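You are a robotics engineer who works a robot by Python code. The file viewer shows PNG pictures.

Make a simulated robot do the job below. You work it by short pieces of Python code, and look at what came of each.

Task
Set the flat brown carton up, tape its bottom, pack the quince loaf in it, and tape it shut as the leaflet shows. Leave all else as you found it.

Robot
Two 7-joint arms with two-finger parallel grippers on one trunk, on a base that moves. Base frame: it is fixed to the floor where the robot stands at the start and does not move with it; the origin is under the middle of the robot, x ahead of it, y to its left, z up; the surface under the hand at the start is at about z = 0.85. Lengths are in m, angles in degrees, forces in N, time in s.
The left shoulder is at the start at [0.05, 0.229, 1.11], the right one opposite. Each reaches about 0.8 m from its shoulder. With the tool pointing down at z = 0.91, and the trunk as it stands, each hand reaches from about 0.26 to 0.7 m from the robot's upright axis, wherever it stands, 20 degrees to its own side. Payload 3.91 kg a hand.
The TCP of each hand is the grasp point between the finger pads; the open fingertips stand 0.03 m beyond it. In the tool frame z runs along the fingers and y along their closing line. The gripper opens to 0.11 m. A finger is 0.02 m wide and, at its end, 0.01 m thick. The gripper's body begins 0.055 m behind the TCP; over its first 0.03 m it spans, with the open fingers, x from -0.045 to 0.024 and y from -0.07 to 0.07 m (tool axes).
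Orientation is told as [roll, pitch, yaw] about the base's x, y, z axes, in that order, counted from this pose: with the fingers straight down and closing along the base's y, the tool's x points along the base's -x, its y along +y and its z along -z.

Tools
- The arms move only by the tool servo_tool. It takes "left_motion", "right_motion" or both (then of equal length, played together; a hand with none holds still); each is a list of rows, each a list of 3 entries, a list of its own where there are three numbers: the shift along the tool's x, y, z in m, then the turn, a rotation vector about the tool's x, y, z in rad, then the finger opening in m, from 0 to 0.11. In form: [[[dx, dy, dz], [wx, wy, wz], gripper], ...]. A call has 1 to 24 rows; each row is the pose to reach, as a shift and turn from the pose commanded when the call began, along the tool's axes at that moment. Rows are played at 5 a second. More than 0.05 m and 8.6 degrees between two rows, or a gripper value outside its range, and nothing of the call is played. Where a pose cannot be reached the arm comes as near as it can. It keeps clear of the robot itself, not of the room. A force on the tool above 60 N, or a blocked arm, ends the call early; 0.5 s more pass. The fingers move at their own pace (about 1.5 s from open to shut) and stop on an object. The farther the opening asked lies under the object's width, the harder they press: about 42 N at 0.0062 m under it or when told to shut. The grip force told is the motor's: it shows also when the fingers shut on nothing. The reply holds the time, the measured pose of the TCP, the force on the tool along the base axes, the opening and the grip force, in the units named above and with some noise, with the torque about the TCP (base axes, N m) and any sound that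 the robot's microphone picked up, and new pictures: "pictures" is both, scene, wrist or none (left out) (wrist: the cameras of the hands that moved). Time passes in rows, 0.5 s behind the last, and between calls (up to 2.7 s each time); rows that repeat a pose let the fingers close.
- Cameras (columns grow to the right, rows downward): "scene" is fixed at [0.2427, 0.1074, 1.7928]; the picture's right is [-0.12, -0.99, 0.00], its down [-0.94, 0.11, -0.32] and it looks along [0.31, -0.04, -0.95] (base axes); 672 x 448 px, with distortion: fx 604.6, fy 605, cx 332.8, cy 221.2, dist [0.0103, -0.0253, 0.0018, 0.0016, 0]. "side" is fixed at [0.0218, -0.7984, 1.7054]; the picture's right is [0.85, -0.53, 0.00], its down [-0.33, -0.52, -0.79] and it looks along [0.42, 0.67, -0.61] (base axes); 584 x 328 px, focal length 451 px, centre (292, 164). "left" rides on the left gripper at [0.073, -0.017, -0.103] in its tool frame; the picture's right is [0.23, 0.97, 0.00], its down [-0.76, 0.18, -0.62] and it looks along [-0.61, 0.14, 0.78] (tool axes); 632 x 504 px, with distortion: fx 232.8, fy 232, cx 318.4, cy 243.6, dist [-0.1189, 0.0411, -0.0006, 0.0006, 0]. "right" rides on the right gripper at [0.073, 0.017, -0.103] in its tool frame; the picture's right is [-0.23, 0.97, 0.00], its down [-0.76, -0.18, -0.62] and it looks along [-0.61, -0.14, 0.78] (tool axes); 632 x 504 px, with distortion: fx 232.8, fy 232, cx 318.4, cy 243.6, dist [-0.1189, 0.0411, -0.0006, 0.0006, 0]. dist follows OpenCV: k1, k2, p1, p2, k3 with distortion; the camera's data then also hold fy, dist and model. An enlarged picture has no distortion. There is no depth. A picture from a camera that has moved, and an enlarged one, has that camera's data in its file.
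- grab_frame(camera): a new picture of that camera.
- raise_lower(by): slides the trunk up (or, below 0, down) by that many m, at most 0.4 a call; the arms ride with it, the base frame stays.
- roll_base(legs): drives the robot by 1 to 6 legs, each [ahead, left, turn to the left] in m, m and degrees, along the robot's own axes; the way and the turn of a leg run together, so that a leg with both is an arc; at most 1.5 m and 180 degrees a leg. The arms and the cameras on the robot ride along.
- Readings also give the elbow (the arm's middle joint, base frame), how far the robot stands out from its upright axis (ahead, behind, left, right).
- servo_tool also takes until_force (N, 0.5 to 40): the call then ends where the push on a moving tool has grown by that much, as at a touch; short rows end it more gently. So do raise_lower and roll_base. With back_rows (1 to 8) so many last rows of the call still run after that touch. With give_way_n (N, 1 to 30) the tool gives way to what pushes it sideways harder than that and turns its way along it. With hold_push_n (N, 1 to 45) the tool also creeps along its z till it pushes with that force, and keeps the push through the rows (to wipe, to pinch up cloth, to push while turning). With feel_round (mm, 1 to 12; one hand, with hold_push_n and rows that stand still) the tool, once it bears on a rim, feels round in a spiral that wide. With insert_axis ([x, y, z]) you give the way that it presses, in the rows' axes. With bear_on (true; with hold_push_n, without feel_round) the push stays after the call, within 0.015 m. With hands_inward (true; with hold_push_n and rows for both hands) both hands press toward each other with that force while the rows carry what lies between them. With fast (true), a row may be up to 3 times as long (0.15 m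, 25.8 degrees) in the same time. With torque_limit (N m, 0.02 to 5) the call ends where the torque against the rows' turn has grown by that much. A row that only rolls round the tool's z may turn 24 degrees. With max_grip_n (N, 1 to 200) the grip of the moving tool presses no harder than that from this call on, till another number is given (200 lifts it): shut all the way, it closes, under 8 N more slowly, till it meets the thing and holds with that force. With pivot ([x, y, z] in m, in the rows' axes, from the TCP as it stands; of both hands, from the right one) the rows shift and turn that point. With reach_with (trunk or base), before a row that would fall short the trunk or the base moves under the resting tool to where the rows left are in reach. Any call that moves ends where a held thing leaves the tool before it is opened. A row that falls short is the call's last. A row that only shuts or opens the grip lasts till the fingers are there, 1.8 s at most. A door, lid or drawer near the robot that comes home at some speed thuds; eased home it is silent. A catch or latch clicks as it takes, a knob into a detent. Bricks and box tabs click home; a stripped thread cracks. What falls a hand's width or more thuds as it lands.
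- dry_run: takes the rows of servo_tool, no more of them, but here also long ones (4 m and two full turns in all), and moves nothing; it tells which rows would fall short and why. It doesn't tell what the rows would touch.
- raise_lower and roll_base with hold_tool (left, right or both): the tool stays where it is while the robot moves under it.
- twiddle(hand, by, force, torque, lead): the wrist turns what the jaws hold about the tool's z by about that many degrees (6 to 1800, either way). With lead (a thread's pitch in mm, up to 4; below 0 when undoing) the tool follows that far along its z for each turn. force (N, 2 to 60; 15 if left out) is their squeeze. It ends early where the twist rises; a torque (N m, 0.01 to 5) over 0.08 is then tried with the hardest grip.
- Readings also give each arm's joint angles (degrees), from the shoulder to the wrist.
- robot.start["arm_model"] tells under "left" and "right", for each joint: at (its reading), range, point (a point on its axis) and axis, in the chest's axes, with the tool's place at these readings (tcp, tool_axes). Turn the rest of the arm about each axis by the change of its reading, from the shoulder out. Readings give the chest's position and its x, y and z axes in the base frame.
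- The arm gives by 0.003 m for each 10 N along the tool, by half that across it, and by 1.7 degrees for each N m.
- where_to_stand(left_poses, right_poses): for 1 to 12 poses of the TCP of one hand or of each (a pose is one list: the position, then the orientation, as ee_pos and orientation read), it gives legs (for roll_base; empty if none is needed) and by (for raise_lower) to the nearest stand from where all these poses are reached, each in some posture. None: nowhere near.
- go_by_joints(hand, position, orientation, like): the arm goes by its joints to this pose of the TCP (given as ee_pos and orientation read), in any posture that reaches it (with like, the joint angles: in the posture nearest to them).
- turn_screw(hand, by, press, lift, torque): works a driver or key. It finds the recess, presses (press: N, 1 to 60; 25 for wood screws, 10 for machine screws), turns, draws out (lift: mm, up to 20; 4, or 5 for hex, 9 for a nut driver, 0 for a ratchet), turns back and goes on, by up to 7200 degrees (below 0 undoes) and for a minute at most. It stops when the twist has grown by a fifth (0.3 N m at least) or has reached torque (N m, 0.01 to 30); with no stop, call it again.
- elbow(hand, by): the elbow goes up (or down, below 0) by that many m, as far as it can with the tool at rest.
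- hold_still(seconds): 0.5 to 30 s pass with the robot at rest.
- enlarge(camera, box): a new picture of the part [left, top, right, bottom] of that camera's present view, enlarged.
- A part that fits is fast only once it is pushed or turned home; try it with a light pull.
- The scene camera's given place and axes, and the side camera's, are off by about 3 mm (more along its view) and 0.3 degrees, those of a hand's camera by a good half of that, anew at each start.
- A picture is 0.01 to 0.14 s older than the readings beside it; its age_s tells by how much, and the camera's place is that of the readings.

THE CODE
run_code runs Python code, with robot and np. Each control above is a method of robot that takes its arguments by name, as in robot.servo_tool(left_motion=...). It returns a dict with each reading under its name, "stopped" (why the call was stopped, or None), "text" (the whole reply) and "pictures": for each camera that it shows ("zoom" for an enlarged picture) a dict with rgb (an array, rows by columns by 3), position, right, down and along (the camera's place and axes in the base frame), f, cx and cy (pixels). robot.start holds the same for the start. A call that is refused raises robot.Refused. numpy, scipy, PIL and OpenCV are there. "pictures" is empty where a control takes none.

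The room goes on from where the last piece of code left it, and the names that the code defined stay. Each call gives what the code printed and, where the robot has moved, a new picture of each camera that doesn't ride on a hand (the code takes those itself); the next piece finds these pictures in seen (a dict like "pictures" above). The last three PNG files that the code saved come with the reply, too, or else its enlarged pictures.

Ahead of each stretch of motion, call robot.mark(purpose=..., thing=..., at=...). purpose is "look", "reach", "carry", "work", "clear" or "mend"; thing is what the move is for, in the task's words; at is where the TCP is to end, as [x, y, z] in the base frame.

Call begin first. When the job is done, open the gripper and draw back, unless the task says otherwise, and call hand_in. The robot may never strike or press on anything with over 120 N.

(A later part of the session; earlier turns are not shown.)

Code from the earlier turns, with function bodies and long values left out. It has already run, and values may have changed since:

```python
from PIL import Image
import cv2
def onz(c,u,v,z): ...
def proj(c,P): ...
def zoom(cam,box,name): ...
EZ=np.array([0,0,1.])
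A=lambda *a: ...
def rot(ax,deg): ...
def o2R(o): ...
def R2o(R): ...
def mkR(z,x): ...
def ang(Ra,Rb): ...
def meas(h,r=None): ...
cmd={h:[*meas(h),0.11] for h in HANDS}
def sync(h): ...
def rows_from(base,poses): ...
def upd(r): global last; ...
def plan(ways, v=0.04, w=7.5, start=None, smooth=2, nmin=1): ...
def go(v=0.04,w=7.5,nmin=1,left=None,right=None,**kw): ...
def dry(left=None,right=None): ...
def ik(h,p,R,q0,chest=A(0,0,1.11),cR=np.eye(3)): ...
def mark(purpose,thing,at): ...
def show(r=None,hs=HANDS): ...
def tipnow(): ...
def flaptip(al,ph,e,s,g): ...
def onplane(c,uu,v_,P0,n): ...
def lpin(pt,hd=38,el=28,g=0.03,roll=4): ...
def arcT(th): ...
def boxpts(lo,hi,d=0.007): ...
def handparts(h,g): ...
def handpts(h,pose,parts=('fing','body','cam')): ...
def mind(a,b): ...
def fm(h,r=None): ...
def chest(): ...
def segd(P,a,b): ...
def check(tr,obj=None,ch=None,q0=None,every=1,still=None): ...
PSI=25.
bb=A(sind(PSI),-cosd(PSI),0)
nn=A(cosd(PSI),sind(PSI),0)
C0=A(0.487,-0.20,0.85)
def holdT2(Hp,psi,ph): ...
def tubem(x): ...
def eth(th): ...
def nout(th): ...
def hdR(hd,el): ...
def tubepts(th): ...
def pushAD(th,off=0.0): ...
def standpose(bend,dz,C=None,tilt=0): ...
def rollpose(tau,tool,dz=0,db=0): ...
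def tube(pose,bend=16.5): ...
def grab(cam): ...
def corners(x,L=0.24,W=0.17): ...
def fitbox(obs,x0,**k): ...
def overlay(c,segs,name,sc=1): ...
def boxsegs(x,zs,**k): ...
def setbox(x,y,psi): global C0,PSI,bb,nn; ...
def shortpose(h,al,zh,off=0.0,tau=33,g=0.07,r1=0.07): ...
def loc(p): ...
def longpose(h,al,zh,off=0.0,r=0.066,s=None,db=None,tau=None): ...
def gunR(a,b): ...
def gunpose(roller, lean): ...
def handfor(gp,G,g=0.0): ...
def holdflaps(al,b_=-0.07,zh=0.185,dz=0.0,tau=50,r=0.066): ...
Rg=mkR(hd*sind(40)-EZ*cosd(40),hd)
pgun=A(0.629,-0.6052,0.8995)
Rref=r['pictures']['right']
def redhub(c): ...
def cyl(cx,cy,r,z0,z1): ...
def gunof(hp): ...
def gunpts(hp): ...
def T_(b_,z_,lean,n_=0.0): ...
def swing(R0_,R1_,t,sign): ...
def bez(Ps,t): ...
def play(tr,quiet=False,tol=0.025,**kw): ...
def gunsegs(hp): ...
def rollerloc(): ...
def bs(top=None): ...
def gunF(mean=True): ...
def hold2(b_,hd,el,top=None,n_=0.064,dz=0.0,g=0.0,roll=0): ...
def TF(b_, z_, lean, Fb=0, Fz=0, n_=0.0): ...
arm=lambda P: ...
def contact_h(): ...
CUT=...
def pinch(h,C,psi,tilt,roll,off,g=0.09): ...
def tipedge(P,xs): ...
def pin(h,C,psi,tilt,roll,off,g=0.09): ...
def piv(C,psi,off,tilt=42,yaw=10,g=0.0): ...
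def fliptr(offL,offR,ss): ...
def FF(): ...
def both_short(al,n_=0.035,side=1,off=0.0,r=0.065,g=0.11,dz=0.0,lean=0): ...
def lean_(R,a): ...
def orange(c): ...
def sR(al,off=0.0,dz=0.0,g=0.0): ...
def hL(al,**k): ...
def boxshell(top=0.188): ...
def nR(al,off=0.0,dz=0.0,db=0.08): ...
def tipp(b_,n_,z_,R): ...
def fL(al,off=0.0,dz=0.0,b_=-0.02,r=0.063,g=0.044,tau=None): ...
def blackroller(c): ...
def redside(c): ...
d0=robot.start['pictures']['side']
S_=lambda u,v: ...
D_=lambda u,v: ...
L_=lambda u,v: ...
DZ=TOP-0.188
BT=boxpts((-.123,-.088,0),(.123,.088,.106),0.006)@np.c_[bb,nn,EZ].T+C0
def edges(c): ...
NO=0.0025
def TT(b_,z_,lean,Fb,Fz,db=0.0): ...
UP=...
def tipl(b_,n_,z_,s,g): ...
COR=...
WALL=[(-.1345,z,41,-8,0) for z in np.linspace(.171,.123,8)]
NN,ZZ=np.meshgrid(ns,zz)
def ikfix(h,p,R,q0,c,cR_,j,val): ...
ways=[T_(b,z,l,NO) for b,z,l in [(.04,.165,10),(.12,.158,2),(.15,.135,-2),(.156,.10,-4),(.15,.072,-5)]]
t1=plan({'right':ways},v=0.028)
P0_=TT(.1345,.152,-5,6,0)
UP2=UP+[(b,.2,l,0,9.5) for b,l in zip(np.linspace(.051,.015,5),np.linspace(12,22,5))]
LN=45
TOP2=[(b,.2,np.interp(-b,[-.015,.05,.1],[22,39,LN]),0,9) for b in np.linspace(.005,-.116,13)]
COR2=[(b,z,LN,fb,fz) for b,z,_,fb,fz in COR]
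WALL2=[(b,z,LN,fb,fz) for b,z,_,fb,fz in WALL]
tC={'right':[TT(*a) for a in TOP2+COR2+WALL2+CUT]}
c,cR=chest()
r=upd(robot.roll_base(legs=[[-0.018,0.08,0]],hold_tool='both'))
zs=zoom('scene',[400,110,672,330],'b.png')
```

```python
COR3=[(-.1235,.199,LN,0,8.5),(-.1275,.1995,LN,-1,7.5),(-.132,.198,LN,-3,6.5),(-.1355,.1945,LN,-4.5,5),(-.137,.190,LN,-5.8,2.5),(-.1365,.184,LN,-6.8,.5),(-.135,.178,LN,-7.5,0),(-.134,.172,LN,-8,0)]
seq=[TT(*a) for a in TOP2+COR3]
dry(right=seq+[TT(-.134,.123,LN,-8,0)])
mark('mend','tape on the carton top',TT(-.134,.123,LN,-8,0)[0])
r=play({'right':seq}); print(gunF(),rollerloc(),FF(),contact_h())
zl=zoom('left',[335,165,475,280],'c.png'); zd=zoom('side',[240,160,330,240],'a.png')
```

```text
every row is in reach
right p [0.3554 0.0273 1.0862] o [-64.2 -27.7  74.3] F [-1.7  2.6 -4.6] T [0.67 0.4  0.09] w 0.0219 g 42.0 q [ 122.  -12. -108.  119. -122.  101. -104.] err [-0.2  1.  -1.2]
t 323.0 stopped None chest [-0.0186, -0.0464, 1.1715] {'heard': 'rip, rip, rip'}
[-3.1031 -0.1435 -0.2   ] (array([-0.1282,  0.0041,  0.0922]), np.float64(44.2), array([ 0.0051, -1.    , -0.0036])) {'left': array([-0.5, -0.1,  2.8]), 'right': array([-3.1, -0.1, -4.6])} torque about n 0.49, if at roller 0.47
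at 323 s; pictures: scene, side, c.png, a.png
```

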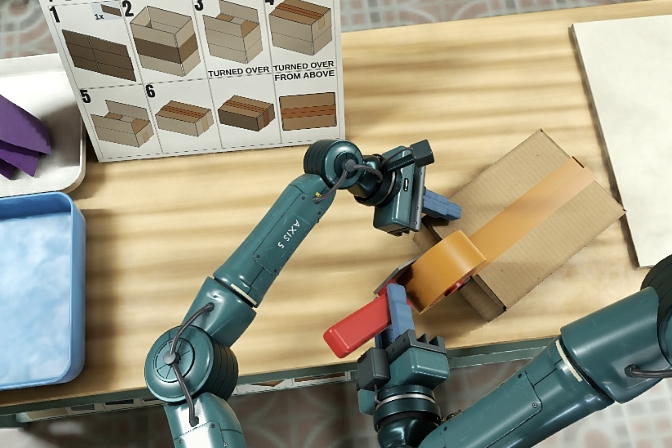

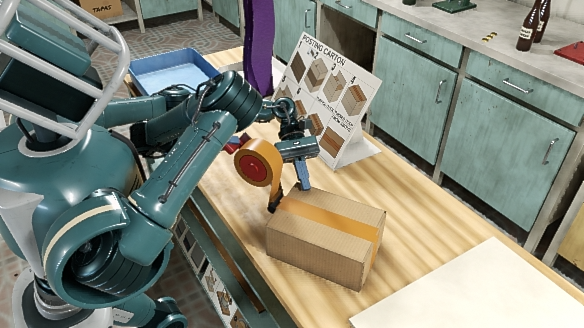

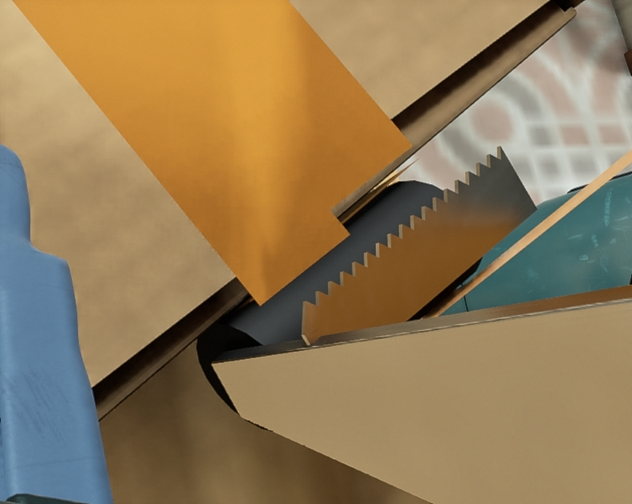

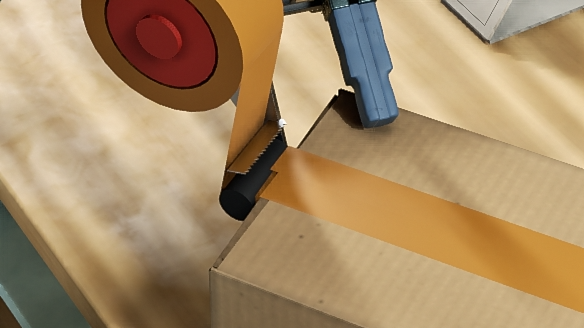

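```python
show()
zs=zoom('scene',[400,110,640,340],'a.png'); zd=zoom('side',[250,165,400,295],'b.png')
overlay(zs,bs(),'a.png',2); overlay(zd,bs(),'b.png',2); print(loc(meas('left')[0]+meas('left')[1]@A(-.01,0,.03)))
```

```text
left p [ 0.5129 -0.0785  0.9794] o [-0.7 55.  74.8] F [-0.3  0.4  2.8] T [-0.05  0.01  0.  ] w 0.0001 g 32.6 q [ 73.  18. -74.  64. -58.  68. -72.] err [-0.3 -0.2 10.7]
right p [0.3554 0.0273 1.0862] o [-64.2 -27.7  74.3] F [-1.7  2.6 -4.6] T [0.67 0.4  0.09] w 0.0219 g 42.0 q [ 122.  -12. -108.  119. -122.  101. -104.] err [-0.2  1.  -1.2]
t 323.0 stopped None chest [-0.0186, -0.0464, 1.1715] {'heard': 'rip, rip, rip'}
[-0.0796  0.0655  0.104 ]
at 323 s; pictures: a.png, b.png
```

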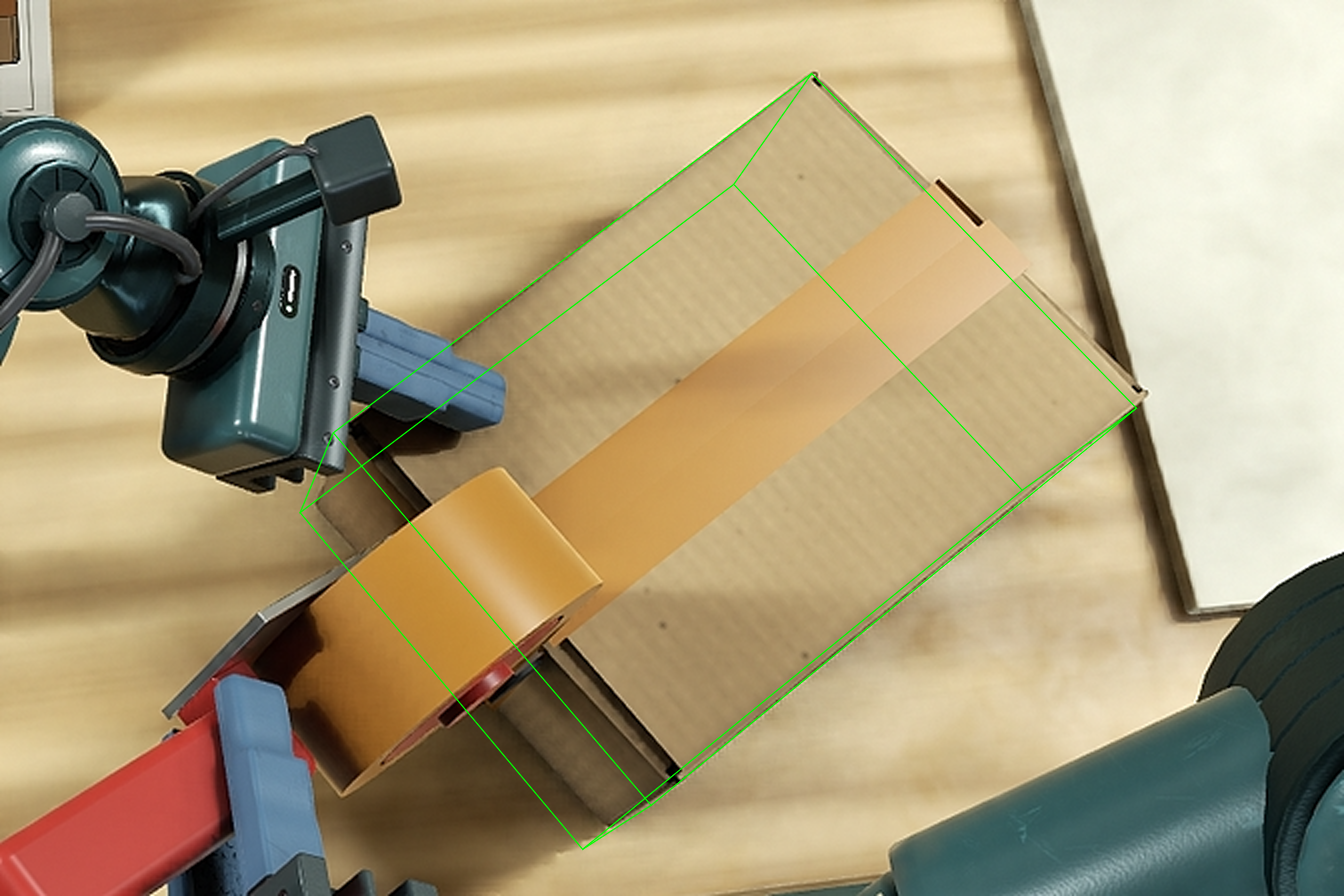

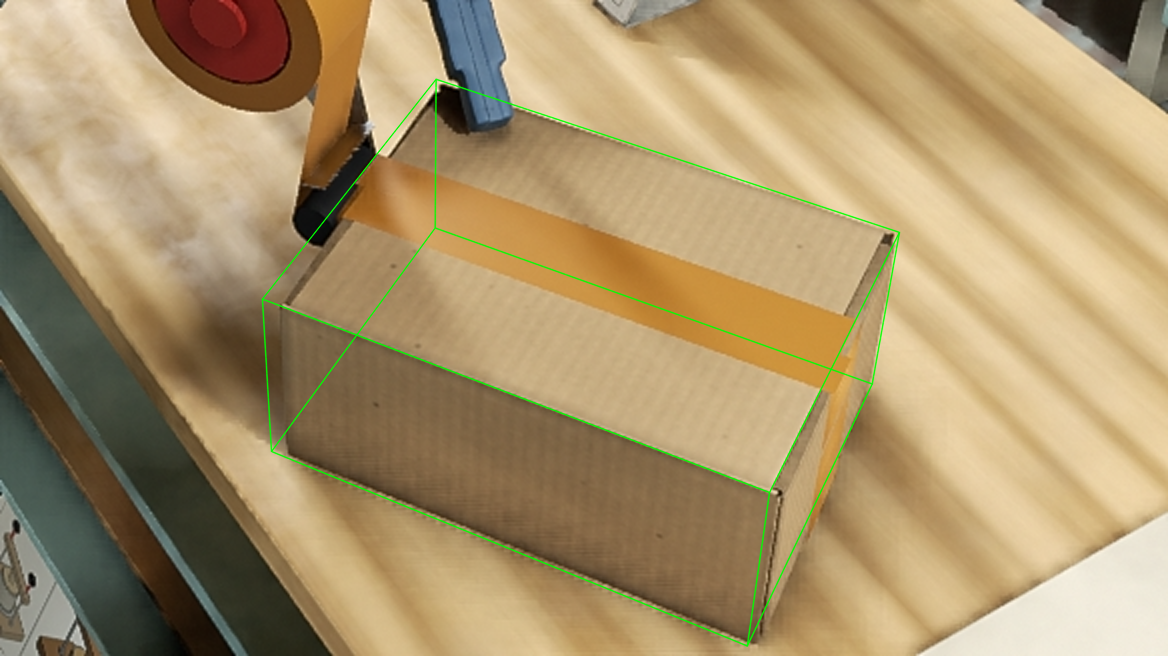

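```python
sync('left'); Lp=(cmd['left'][0]-EZ*0.012,cmd['left'][1],0.0); Lm=(cmd['left'][0]-EZ*0.007,cmd['left'][1],0.0)
BW=-0.1275; c0=tuple(cmd['right'])
r=play({'left':[Lm,Lp,Lp,Lp],'right':[c0,c0,TT(-.1305,.172,LN,-8,0),TT(BW,.172,LN,-8,0)]}); print(gunF(),rollerloc(),FF(),contact_h())
if not r['stopped'] and 'snap' not in r.get('heard','') and gunF()[0]<-6.0 and r['left_ft_force'][2]>12:
    r=play({'right':[TT(BW,z,LN,-8,0) for z in np.linspace(.166,.120,8)]}); print(gunF(),rollerloc(),FF(),contact_h())
zl=zoom('left',[335,165,475,280],'c.png'); zd=zoom('side',[240,160,330,240],'a.png')
```

```text
left p [ 0.5131 -0.0791  0.9799] o [-1.7 56.3 74.1] F [ 0.   0.6 21.2] T [-0.38  0.08 -0.03] w 0.0001 g 32.8 q [ 72.  18. -74.  63. -58.  68. -73.] err [ 0.2 -0.6 12.5]
right p [0.3546 0.0233 1.0874] o [-63.5 -28.3  74.2] F [-4.5  5.2 -3.3] T [1.04 0.74 0.12] w 0.0219 g 41.9 q [ 122.  -11. -108.  119. -122.  100. -104.] err [-4.3  2.6  0. ]
t 324.0 stopped None chest [-0.0191, -0.0459, 1.1718] {}
[-6.7651 -1.2345  1.1   ] (array([-0.1273,  0.0019,  0.0913]), np.float64(43.3), array([ 0.009 , -1.    , -0.0038])) {'left': array([-0.5,  0.3, 21.2]), 'right': array([-6.8, -1.2, -3.3])} torque about n 0.99, if at roller 0.84
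right p [0.3558 0.0238 1.0352] o [-63.2 -28.4  74.2] F [-4.3  7.1 -3.5] T [1.23 0.79 0.16] w 0.0219 g 42.3 q [ 117.  -16. -115.  118. -127.   99.  -98.] err [-3.1  3.1 -0.2]
t 325.9 stopped None chest [-0.019, -0.0459, 1.1717] {'heard': 'rip, snap, rip'}
[-8.3    -0.0971  0.9   ] (array([-0.1278,  0.0032,  0.0385]), np.float64(43.1), array([ 0.0115, -0.9999, -0.0019])) {'left': array([-0.2, -0.3, 21.9]), 'right': array([-8.3, -0.1, -3.5])} torque about n 1.18, if at roller 1.10
at 326 s; pictures: scene, side, c.png, a.png
```

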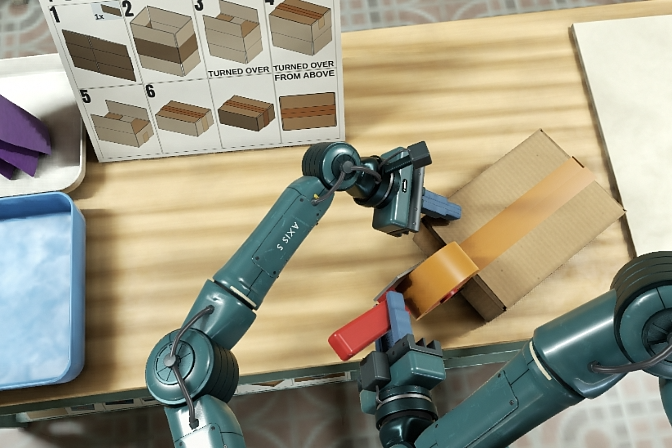

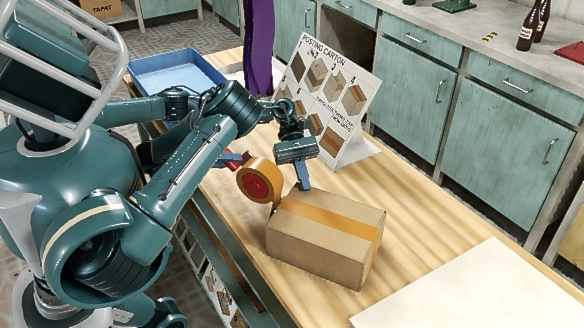

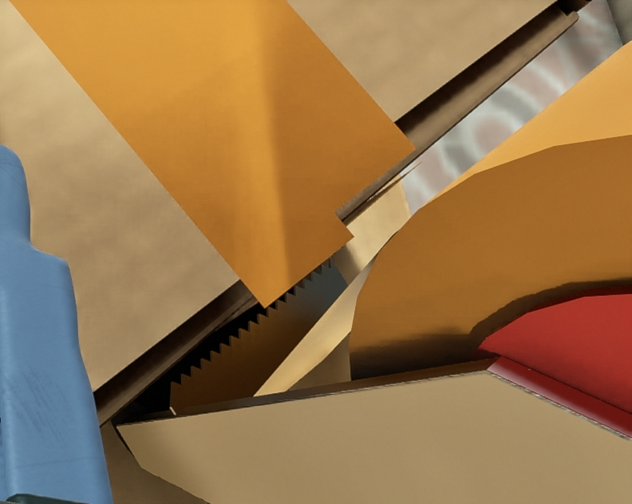

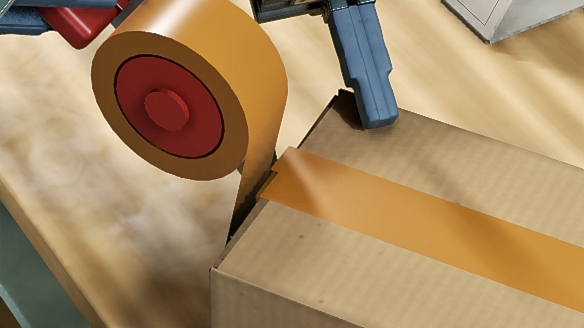

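```python
db=0.002
seq=[TT(BW-0.001,.121,41,-7.5,0)]+[TT(b,z-0.002,l,fb,fz,db=db) for b,z,l,fb,fz in CUT[:-1]]
mark('work','tape on the carton top',seq[-1][0])
r=play({'right':seq,'left':[Lp]*len(seq)}); print(gunF(),rollerloc(),FF(),contact_h())
if 'snap' in r.get('heard',''):
    ways=[T_(b+db,z+DZ,l,NO) for b,z,l in [(-.146,.129,25),(-.156,.134,25),(-.163,.155,22),(-.16,.205,20),(-.13,.235,20),(-.04,.248,20),(.03,.255,20)]]
    mark('clear','tape on the carton top',ways[-1][0])
    r=go(right=ways,v=0.018,pictures='wrist')
ims=[robot.enlarge(camera='scene',box=[434,242,478,300])['pictures']['zoom'] for _ in range(8)]
c=dict(ims[0]); avg=np.mean([i['rgb'].astype(float) for i in ims],0)
Image.fromarray(np.clip((avg-30)*1.5,0,255).astype(np.uint8)).resize((1344,896),Image.BICUBIC).save('a.png')
Pw=C0+(-0.1225+0.006-NN[...,None]*0.033)*bb+NN[...,None]*nn+ZZ[...,None]*EZ
uv=proj(c,Pw.reshape(-1,3)); w=cv2.remap(avg.astype(np.float32),uv[0].reshape(NN.shape).astype(np.float32),uv[1].reshape(NN.shape).astype(np.float32),cv2.INTER_CUBIC)
m=w[300:800,300:600].mean((0,1)); Image.fromarray(np.clip((w-m)*4+128,0,255).astype(np.uint8)).save('b.png')
zoom('scene',[80,0,350,165],'c.png');
```

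```text
right p [ 0.3805 -0.0171  1.0769] o [-45.9 -40.   64.2] F [-3.6  5.5 -1.9] T [0.85 0.49 0.19] w 0.0219 g 42.4 q [ 119.    6. -108.  127. -128.   88.  -98.] err [-3.2  4.3 -0.1]
left p [ 0.513  -0.0791  0.9799] o [-1.8 56.2 74. ] F [ 0.2 -0.4 21.2] T [-0.44  0.12  0.02] w 0.0001 g 31.8 q [ 72.  18. -74.  63. -58.  68. -73.] err [ 0.1 -0.6 12.5]
t 327.6 stopped None chest [-0.0192, -0.0458, 1.1713] {'heard': 'snap'}
[-6.5663 -0.3069  2.5   ] (array([-0.133 ,  0.0035,  0.0458]), np.float64(24.7), array([ 0.0072, -1.    , -0.0055])) {'left': array([ 0.4, -0. , 21.2]), 'right': array([-6.6, -0.3, -1.9])} torque about n 0.75, if at roller 0.99
right p [ 0.4685 -0.1705  1.2131] o [-41.6 -42.1  60.8] F [ 0.4  0.  -4.3] T [ 0.17  0.16 -0.01] w 0.0219 g 41.7 q [ 124.   45.  -98.  122. -115.   73. -140.] err [-4.   1.5  4. ]
t 331.7 stopped None chest [-0.0197, -0.0457, 1.1703] {}
at 332 s; pictures: scene, side, a.png, b.png, c.png
```

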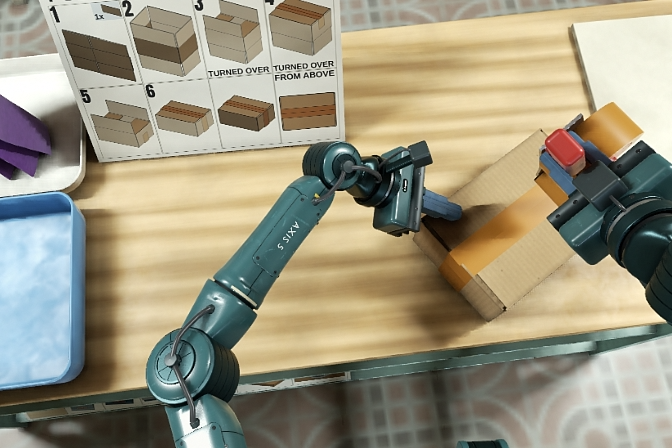

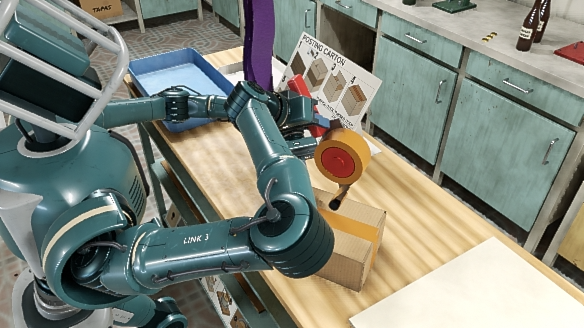

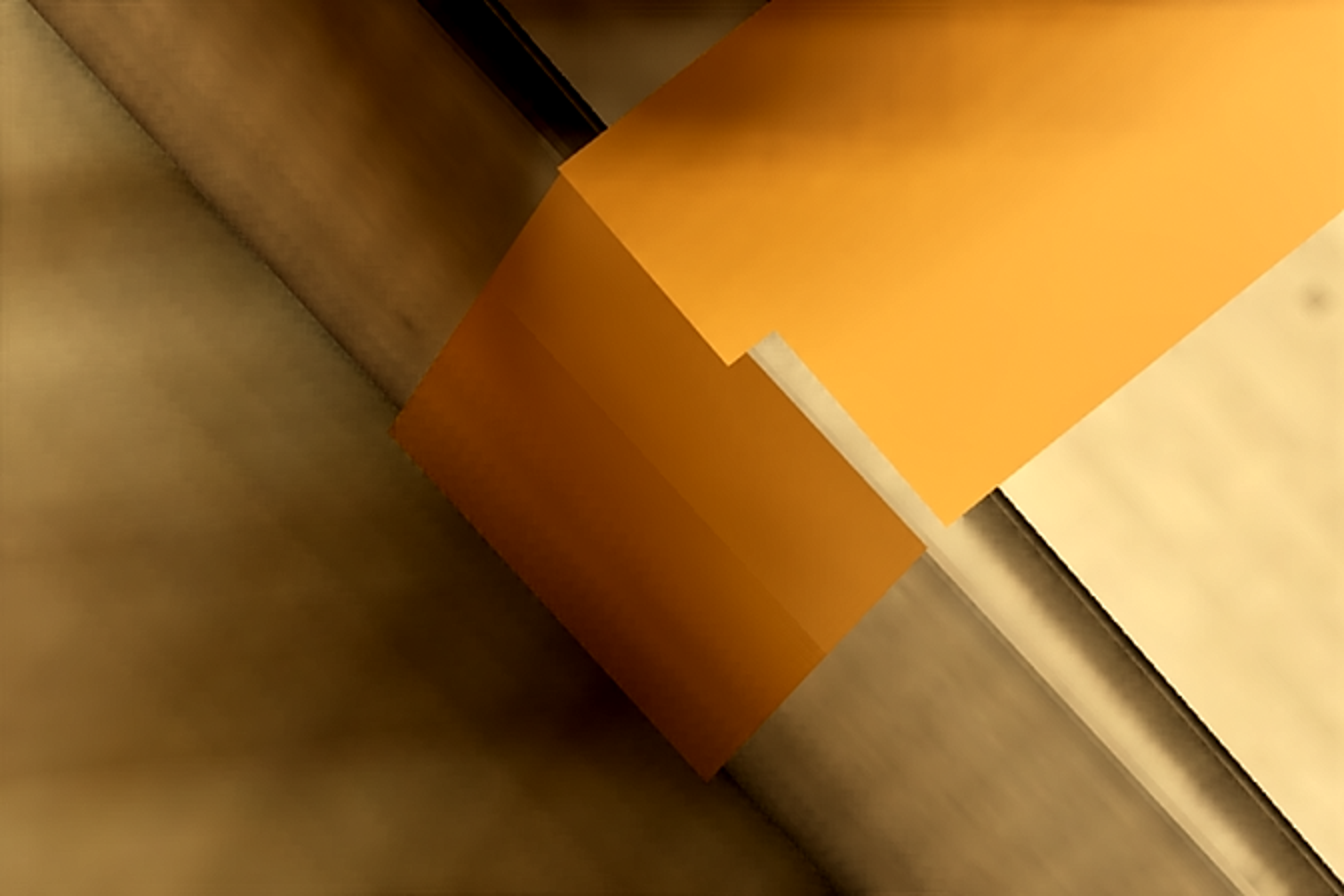

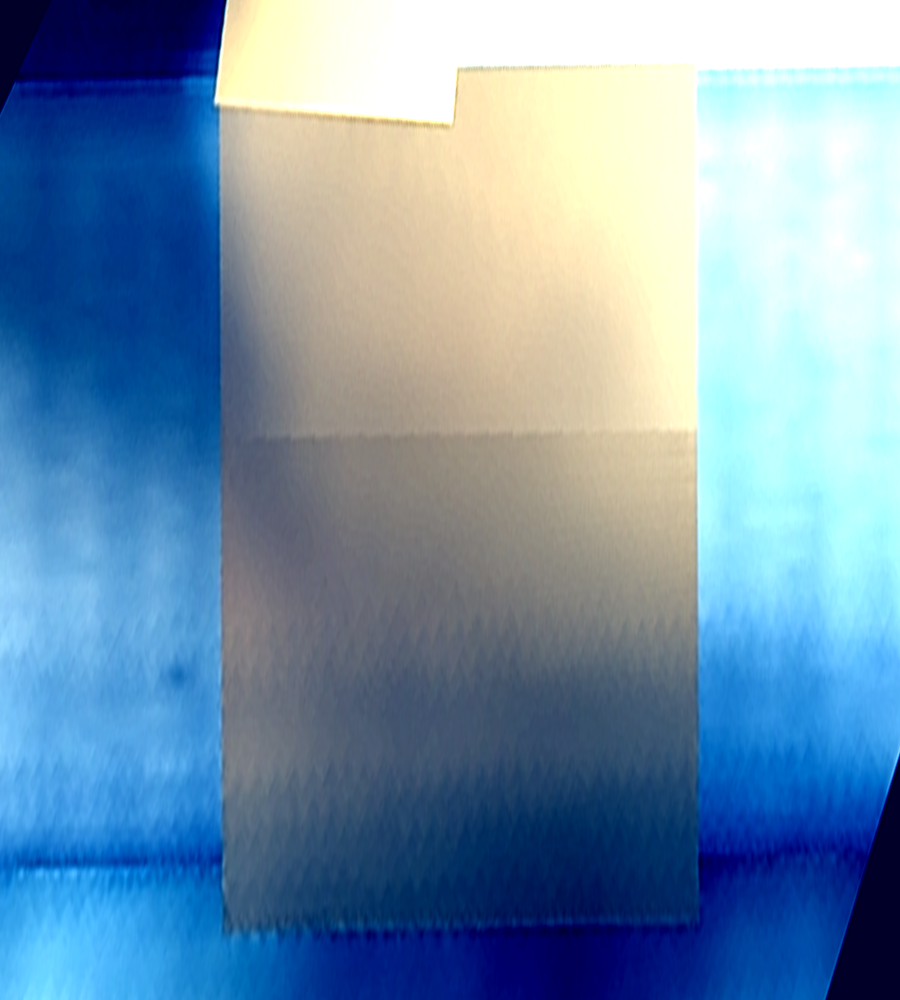

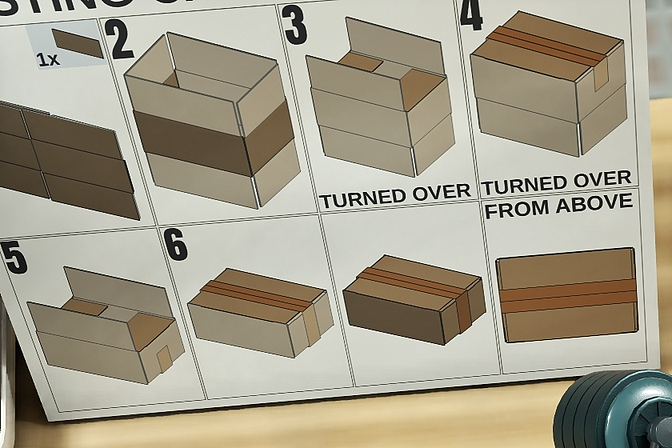

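```python
setbox(*(C0+bb*0.006)[:2],PSI)
BT=boxpts((-.123,-.088,0),(.123,.088,.106),0.006)@np.c_[bb,nn,EZ].T+C0
c_=cmd['right']; N=26; ts=np.linspace(0,1,N+1)[1:]; p1=pgun+EZ*0.075
pathR=[(bez([c_[0],c_[0]+A(0.02,-0.13,0.0),p1+A(-0.05,0.01,0.13),p1],t),swing(c_[1],Rg,t,1),0.0) for t in ts]+[(pgun+EZ*0.05,Rg,0.0),(pgun+EZ*0.028,Rg,0.0),(pgun+EZ*0.014,Rg,0.0)]
print(max(ang(a[1],b[1]) for a,b in zip(pathR[:-1],pathR[1:])),ang(c_[1],pathR[0][1]))
RLend=mkR(A(0.45,-0.1,-1),A(1,-0.25,0)); Lend=(A(0.39,0.2,1.07),RLend,0.08)
tl=plan({'left':[(Lp[0]+EZ*0.03,Lp[1],0.0),(Lp[0]+A(-0.03,0.05,0.07),Lp[1],0.02),Lend]},v=0.022)['left']
tl+=[Lend]*(len(pathR)-len(tl))
tR={'right':pathR,'left':tl}
q=check(tR,obj=lambda i:gunpts(pathR[i]),every=2)
print([round(float(mind(BT,gunpts(p))),3) for p in pathR]); print([round(float(gunpts(p)[:,2].min()-.85),3) for p in pathR]); print(np.array([gunof(p)[0] for p in pathR[::3]]).round(3))
dry(left=tl[:15],right=pathR[:15])
print(robot.where_to_stand(right_poses=[list(map(float,pgun))+list(map(float,R2o(Rg))),list(map(float,p1))+list(map(float,R2o(Rg)))])['text'])
```

```text
8.303172797423334 8.3031727974233
 0 hh 0.130 Lh-Rarm 0.265 Rh-Larm 0.219 aa 0.330 | obj-Lh 0.111 -Larm 0.204 -Rarm 0.090 r [123, 48, -97, 122, -113, 72, -135] e0 l [74, 19, -74, 64, -58, 68, -71] e0
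 2 hh 0.166 Lh-Rarm 0.268 Rh-Larm 0.249 aa 0.347 | obj-Lh 0.153 -Larm 0.246 -Rarm 0.090 r [121, 54, -96, 121, -112, 70, -126] e0 l [75, 24, -73, 72, -57, 69, -67] e0
 4 hh 0.204 Lh-Rarm 0.293 Rh-Larm 0.296 aa 0.380 | obj-Lh 0.203 -Larm 0.300 -Rarm 0.090 r [119, 60, -95, 119, -110, 68, -117] e0 l [76, 31, -72, 81, -56, 69, -63] e0
 6 hh 0.259 Lh-Rarm 0.337 Rh-Larm 0.351 aa 0.421 | obj-Lh 0.251 -Larm 0.339 -Rarm 0.090 r [117, 65, -95, 117, -108, 66, -109] e0 l [78, 42, -75, 95, -62, 61, -45] e0
 8 hh 0.322 Lh-Rarm 0.390 Rh-Larm 0.404 aa 0.468 | obj-Lh 0.292 -Larm 0.376 -Rarm 0.090 r [114, 69, -94, 112, -105, 63, -101] e0 l [82, 50, -78, 106, -71, 56, -25] e0
10 hh 0.373 Lh-Rarm 0.426 Rh-Larm 0.448 aa 0.518 | obj-Lh 0.342 -Larm 0.425 -Rarm 0.090 r [111, 72, -94, 107, -102, 60, -94] e0 l [86, 57, -80, 114, -80, 56, -5] e0
12 hh 0.434 Lh-Rarm 0.433 Rh-Larm 0.502 aa 0.568 | obj-Lh 0.402 -Larm 0.486 -Rarm 0.090 r [108, 74, -94, 100, -98, 57, -87] e0 l [90, 63, -81, 121, -88, 61, 13] e0
14 hh 0.496 Lh-Rarm 0.440 Rh-Larm 0.561 aa 0.616 | obj-Lh 0.472 -Larm 0.556 -Rarm 0.090 r [105, 74, -95, 92, -94, 54, -80] e0 l [93, 66, -82, 126, -93, 69, 28] e0
16 hh 0.561 Lh-Rarm 0.438 Rh-Larm 0.614 aa 0.649 | obj-Lh 0.552 -Larm 0.631 -Rarm 0.090 r [102, 73, -95, 83, -89, 52, -73] e0 l [96, 69, -82, 129, -96, 78, 41] e0
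18 hh 0.621 Lh-Rarm 0.439 Rh-Larm 0.667 aa 0.645 | obj-Lh 0.601 -Larm 0.680 -Rarm 0.090 r [99, 70, -95, 73, -83, 50, -65] e0 l [98, 70, -83, 130, -97, 83, 47] e0
20 hh 0.661 Lh-Rarm 0.439 Rh-Larm 0.719 aa 0.640 | obj-Lh 0.639 -Larm 0.718 -Rarm 0.090 r [95, 67, -94, 63, -77, 49, -58] e0 l [98, 70, -83, 130, -97, 83, 47] e0
22 hh 0.680 Lh-Rarm 0.439 Rh-Larm 0.742 aa 0.633 | obj-Lh 0.678 -Larm 0.756 -Rarm 0.090 r [91, 62, -94, 52, -71, 49, -50] e0 l [98, 70, -83, 130, -97, 83, 47] e0
24 hh 0.697 Lh-Rarm 0.439 Rh-Larm 0.762 aa 0.622 | obj-Lh 0.715 -Larm 0.794 -Rarm 0.090 r [87, 56, -93, 41, -66, 49, -41] e0 l [99, 70, -84, 130, -97, 83, 47] e0
26 hh 0.708 Lh-Rarm 0.439 Rh-Larm 0.778 aa 0.612 | obj-Lh 0.738 -Larm 0.819 -Rarm 0.090 r [81, 52, -91, 33, -62, 48, -39] e0 l [99, 70, -84, 130, -97, 82, 47] e0
28 hh 0.711 Lh-Rarm 0.439 Rh-Larm 0.786 aa 0.605 | obj-Lh 0.746 -Larm 0.831 -Rarm 0.090 r [76, 49, -88, 27, -59, 46, -45] e0 l [99, 70, -84, 130, -97, 82, 47] e0
[0.046, 0.041, 0.038, 0.036, 0.037, 0.039, 0.042, 0.045, 0.049, 0.053, 0.057, 0.061, 0.066, 0.073, 0.08, 0.089, 0.101, 0.114, 0.13, 0.146, 0.163, 0.181, 0.198, 0.214, 0.23, 0.243, 0.243, 0.243, 0.243]
[0.152, 0.147, 0.144, 0.142, 0.143, 0.145, 0.148, 0.151, 0.155, 0.159, 0.163, 0.16, 0.155, 0.15, 0.146, 0.142, 0.138, 0.134, 0.13, 0.126, 0.121, 0.116, 0.111, 0.105, 0.098, 0.089, 0.064, 0.042, 0.028]
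[[ 0.505 -0.221  1.016]
 [ 0.499 -0.213  1.006]
 [ 0.514 -0.215  1.011]
 [ 0.55  -0.234  1.026]
 [ 0.604 -0.274  1.043]
 [ 0.667 -0.335  1.054]
 [ 0.731 -0.414  1.052]
 [ 0.785 -0.501  1.03 ]
 [ 0.82  -0.584  0.987]
 [ 0.827 -0.608  0.921]]
every row is in reach
legs: [[0.0, -0.15, 0.0], [0.0, 0.0, 15.0]]
by: 0.0
at 332 s; pictures: scene, side
```

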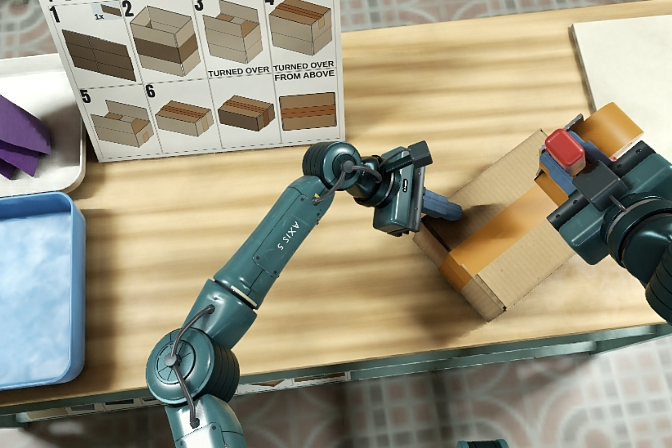

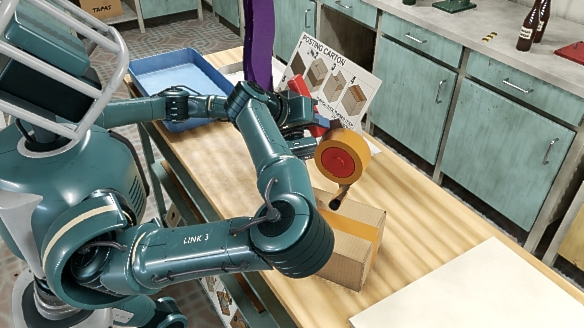

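```python
Lend=(A(0.43,0.13,1.07),rot(EZ,8)@Lp[1],0.08)
tl=plan({'left':[(Lp[0]+EZ*0.03,Lp[1],0.0),(Lp[0]+A(-0.02,0.05,0.075),Lp[1],0.025),Lend]},v=0.03,nmin=15)['left']
mark('carry','tape gun',pgun)
r=play({'right':pathR[:15],'left':tl})
rest=pathR[15:]
d=robot.dry_run(right_motion=rows_from(cmd['right'],rest+[(pgun,Rg,0.0)]))['text']; print(d)
if not r['stopped'] and d.startswith('every row'):
    r=play({'right':rest},pictures='wrist')
cr=grab('right'); Image.fromarray(np.hstack([cr['rgb'],Rref['rgb']])).save('c.png'); print(redhub(cr)[0])
```

```text
right p [ 0.5534 -0.4751  1.1274] o [ 47.   -2.1 -80.9] F [-0.8  0.3 -3.1] T [-0.2   0.07 -0.02] w 0.0219 g 41.8 q [106.  75. -94.  93. -96.  55. -78.] err [-0.3 -0.9  7.5]
left p [0.432  0.1276 1.0699] o [-0.6 54.9 83. ] F [-0.6  0.1 -0.5] T [-0.04  0.01  0.  ] w 0.08 g 0.2 q [ 72.  60. -65.  98. -49.  73. -64.] err [ 2.  -2.4 -0.1]
t 335.3 stopped None chest [-0.0181, -0.0462, 1.1719] {}
every row is in reach
right p [ 0.6294 -0.608   0.9224] o [   0.6   40.2 -170.8] F [ 0.4  0.6 -4.1] T [-0.16  0.33  0.  ] w 0.0219 g 42.2 q [ 78.  50. -92.  30. -58.  45. -43.] err [ 0.4 -2.8  8.9]
t 338.7 stopped None chest [-0.0173, -0.0474, 1.1709] {}
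[235.826   74.8371]
at 339 s; pictures: scene, side, c.png
```

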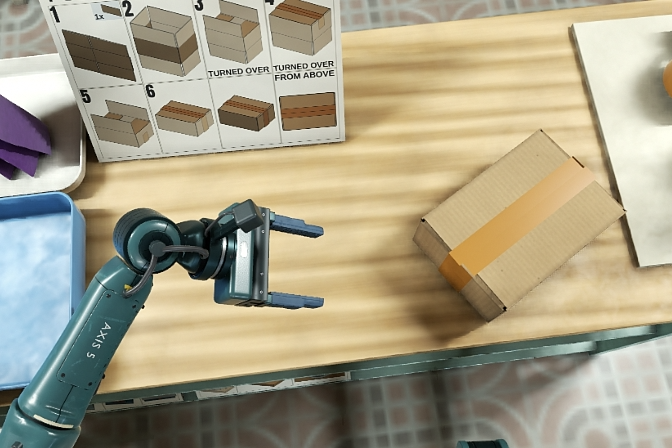

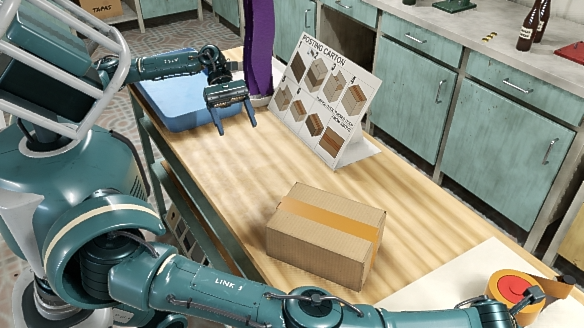

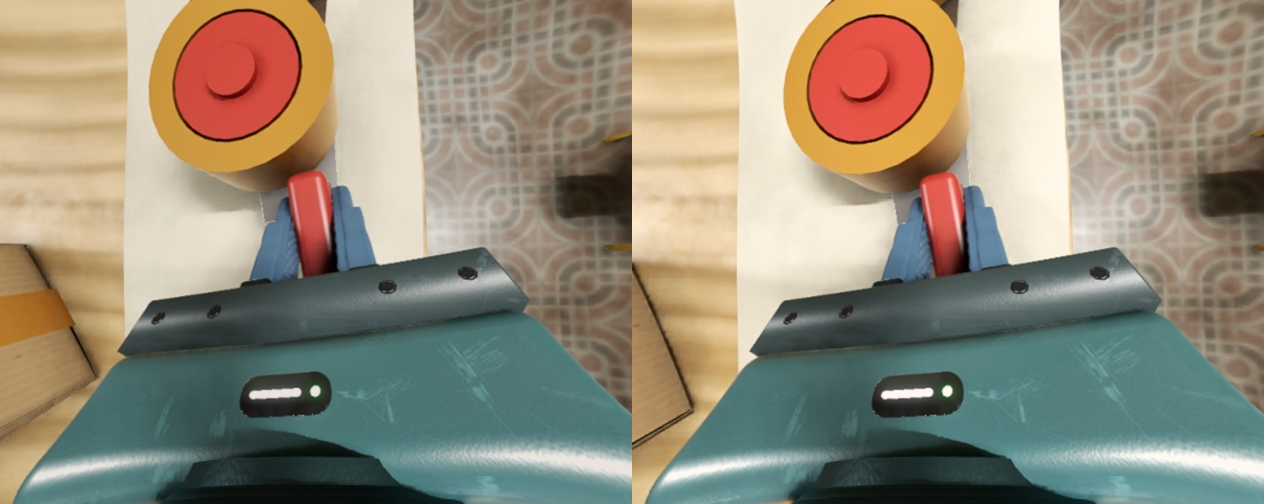

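```python
sync('right'); cmd['right'][0]=cmd['right'][0]+EZ*0.002
pd_=pgun+A(-0.0005,0.0,-0.001)
r=go(right=[(pd_,Rg,0.0)],v=0.005,until_force=4.0)
if r['right_ee_pos'][2]<0.9012 or r['right_ft_force'][2]>-2:
    p_,R_=cmd['right'][0],cmd['right'][1]
    Rend=(A(0.48,-0.55,1.07),Rg,0.08)
    mark('clear','tape gun',Rend[0])
    r=play({'right':[(p_,R_,0.048)]})
    if r['right_width']>0.04:
        r=go(right=[(p_+A(-0.012,0,0.035),Rg,0.055),(p_+A(-0.05,0.01,0.10),Rg,0.07),Rend],v=0.03,pictures='wrist')
cd=grab('side')
for c in (d0,cd): print(onz(c,*blackroller(c),.912).round(4),onz(c,*redside(c),.912).round(4))
zd=zoom('side',[250,165,400,295],'a.png'); zs=zoom('scene',[400,110,640,340],'b.png')
s0=robot.start['pictures']['scene']['rgb']; s1=grab('scene')['rgb']
Image.fromarray(np.vstack([np.hstack([s0,s1]),cv2.resize(np.hstack([d0['rgb'],cd['rgb']]),(1344,377))])).save('c.png')
```

```text
right p [ 0.6291 -0.6042  0.8985] o [   0.3   40.3 -171.1] F [ 0.6  0.1 -0.8] T [-0.01  0.24 -0.02] w 0.0219 g 42.5 q [ 75.  49. -90.  28. -56.  43. -46.] err [0. 0. 0.]
t 340.8 stopped stopped in row 6 (right hand): the force on the tool changed by as much as was asked; the commanded pose now lies on the row's line, as far along as the tool got chest [-0.0176, -0.0473, 1.1709] {}
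right p [ 0.6289 -0.6046  0.8984] o [   0.4   40.5 -171.1] F [ 1.1  0.  -0.2] T [-0.01 -0.01  0.02] w 0.048 g 0.2 q [ 75.  49. -90.  27. -56.  43. -46.] err [-0.2 -0.4 -0.1]
t 342.2 stopped None chest [-0.0178, -0.0473, 1.1709] {'left_mean force': [-0.04, 0.02, 0.02], 'right_mean force': [0.01, -0.14, -0.36]}
right p [ 0.4797 -0.5506  1.0695] o [   0.1   40.3 -171.1] F [0.1 0.7 0.2] T [ 0.01  0.   -0.03] w 0.0794 g 0.1 q [101.  88. -93.  95. -88.  57.  -2.] err [-0.3 -0.6 -0.5]
t 344.5 stopped None chest [-0.0177, -0.0472, 1.1709] {}
[ 0.8291 -0.5923  0.912 ] [ 0.7121 -0.5601  0.912 ]
[ 0.8285 -0.5931  0.912 ] [ 0.7125 -0.5601  0.912 ]
at 344 s; pictures: scene, side, a.png, b.png, c.png
```

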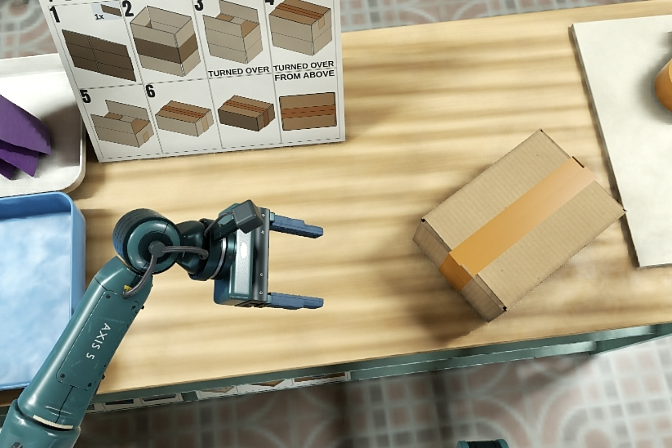

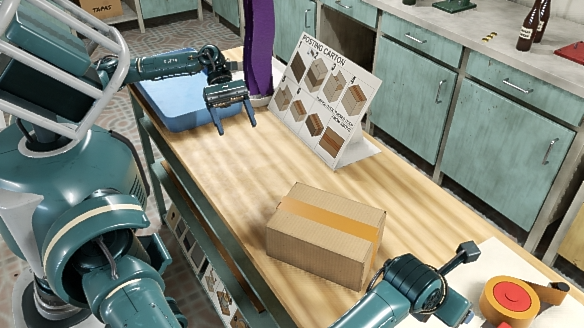

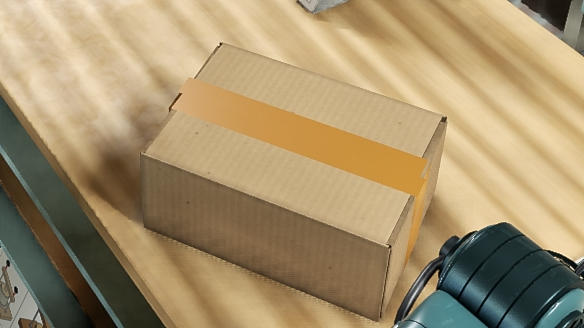

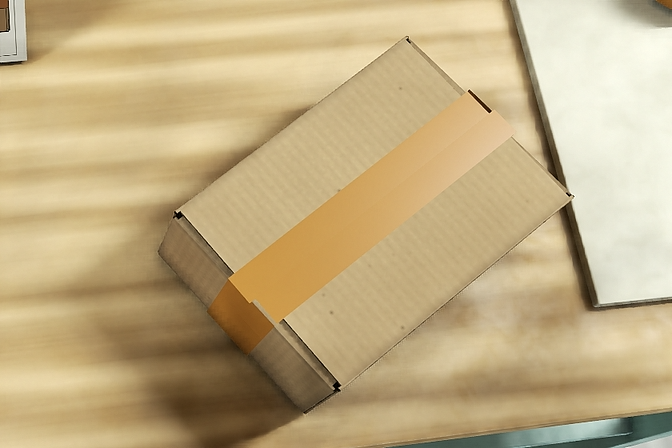

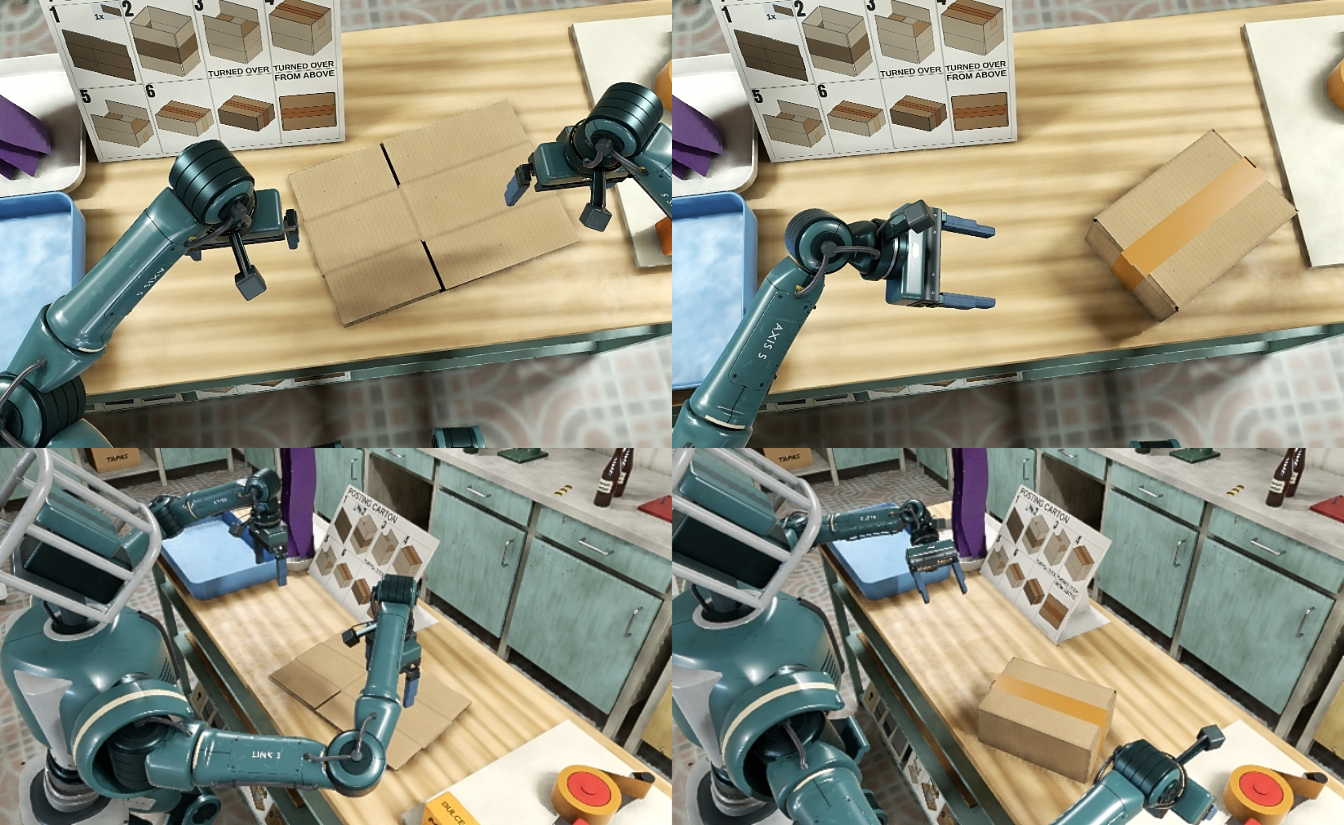

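Request:
hand_in()

```text
Handed in.
```

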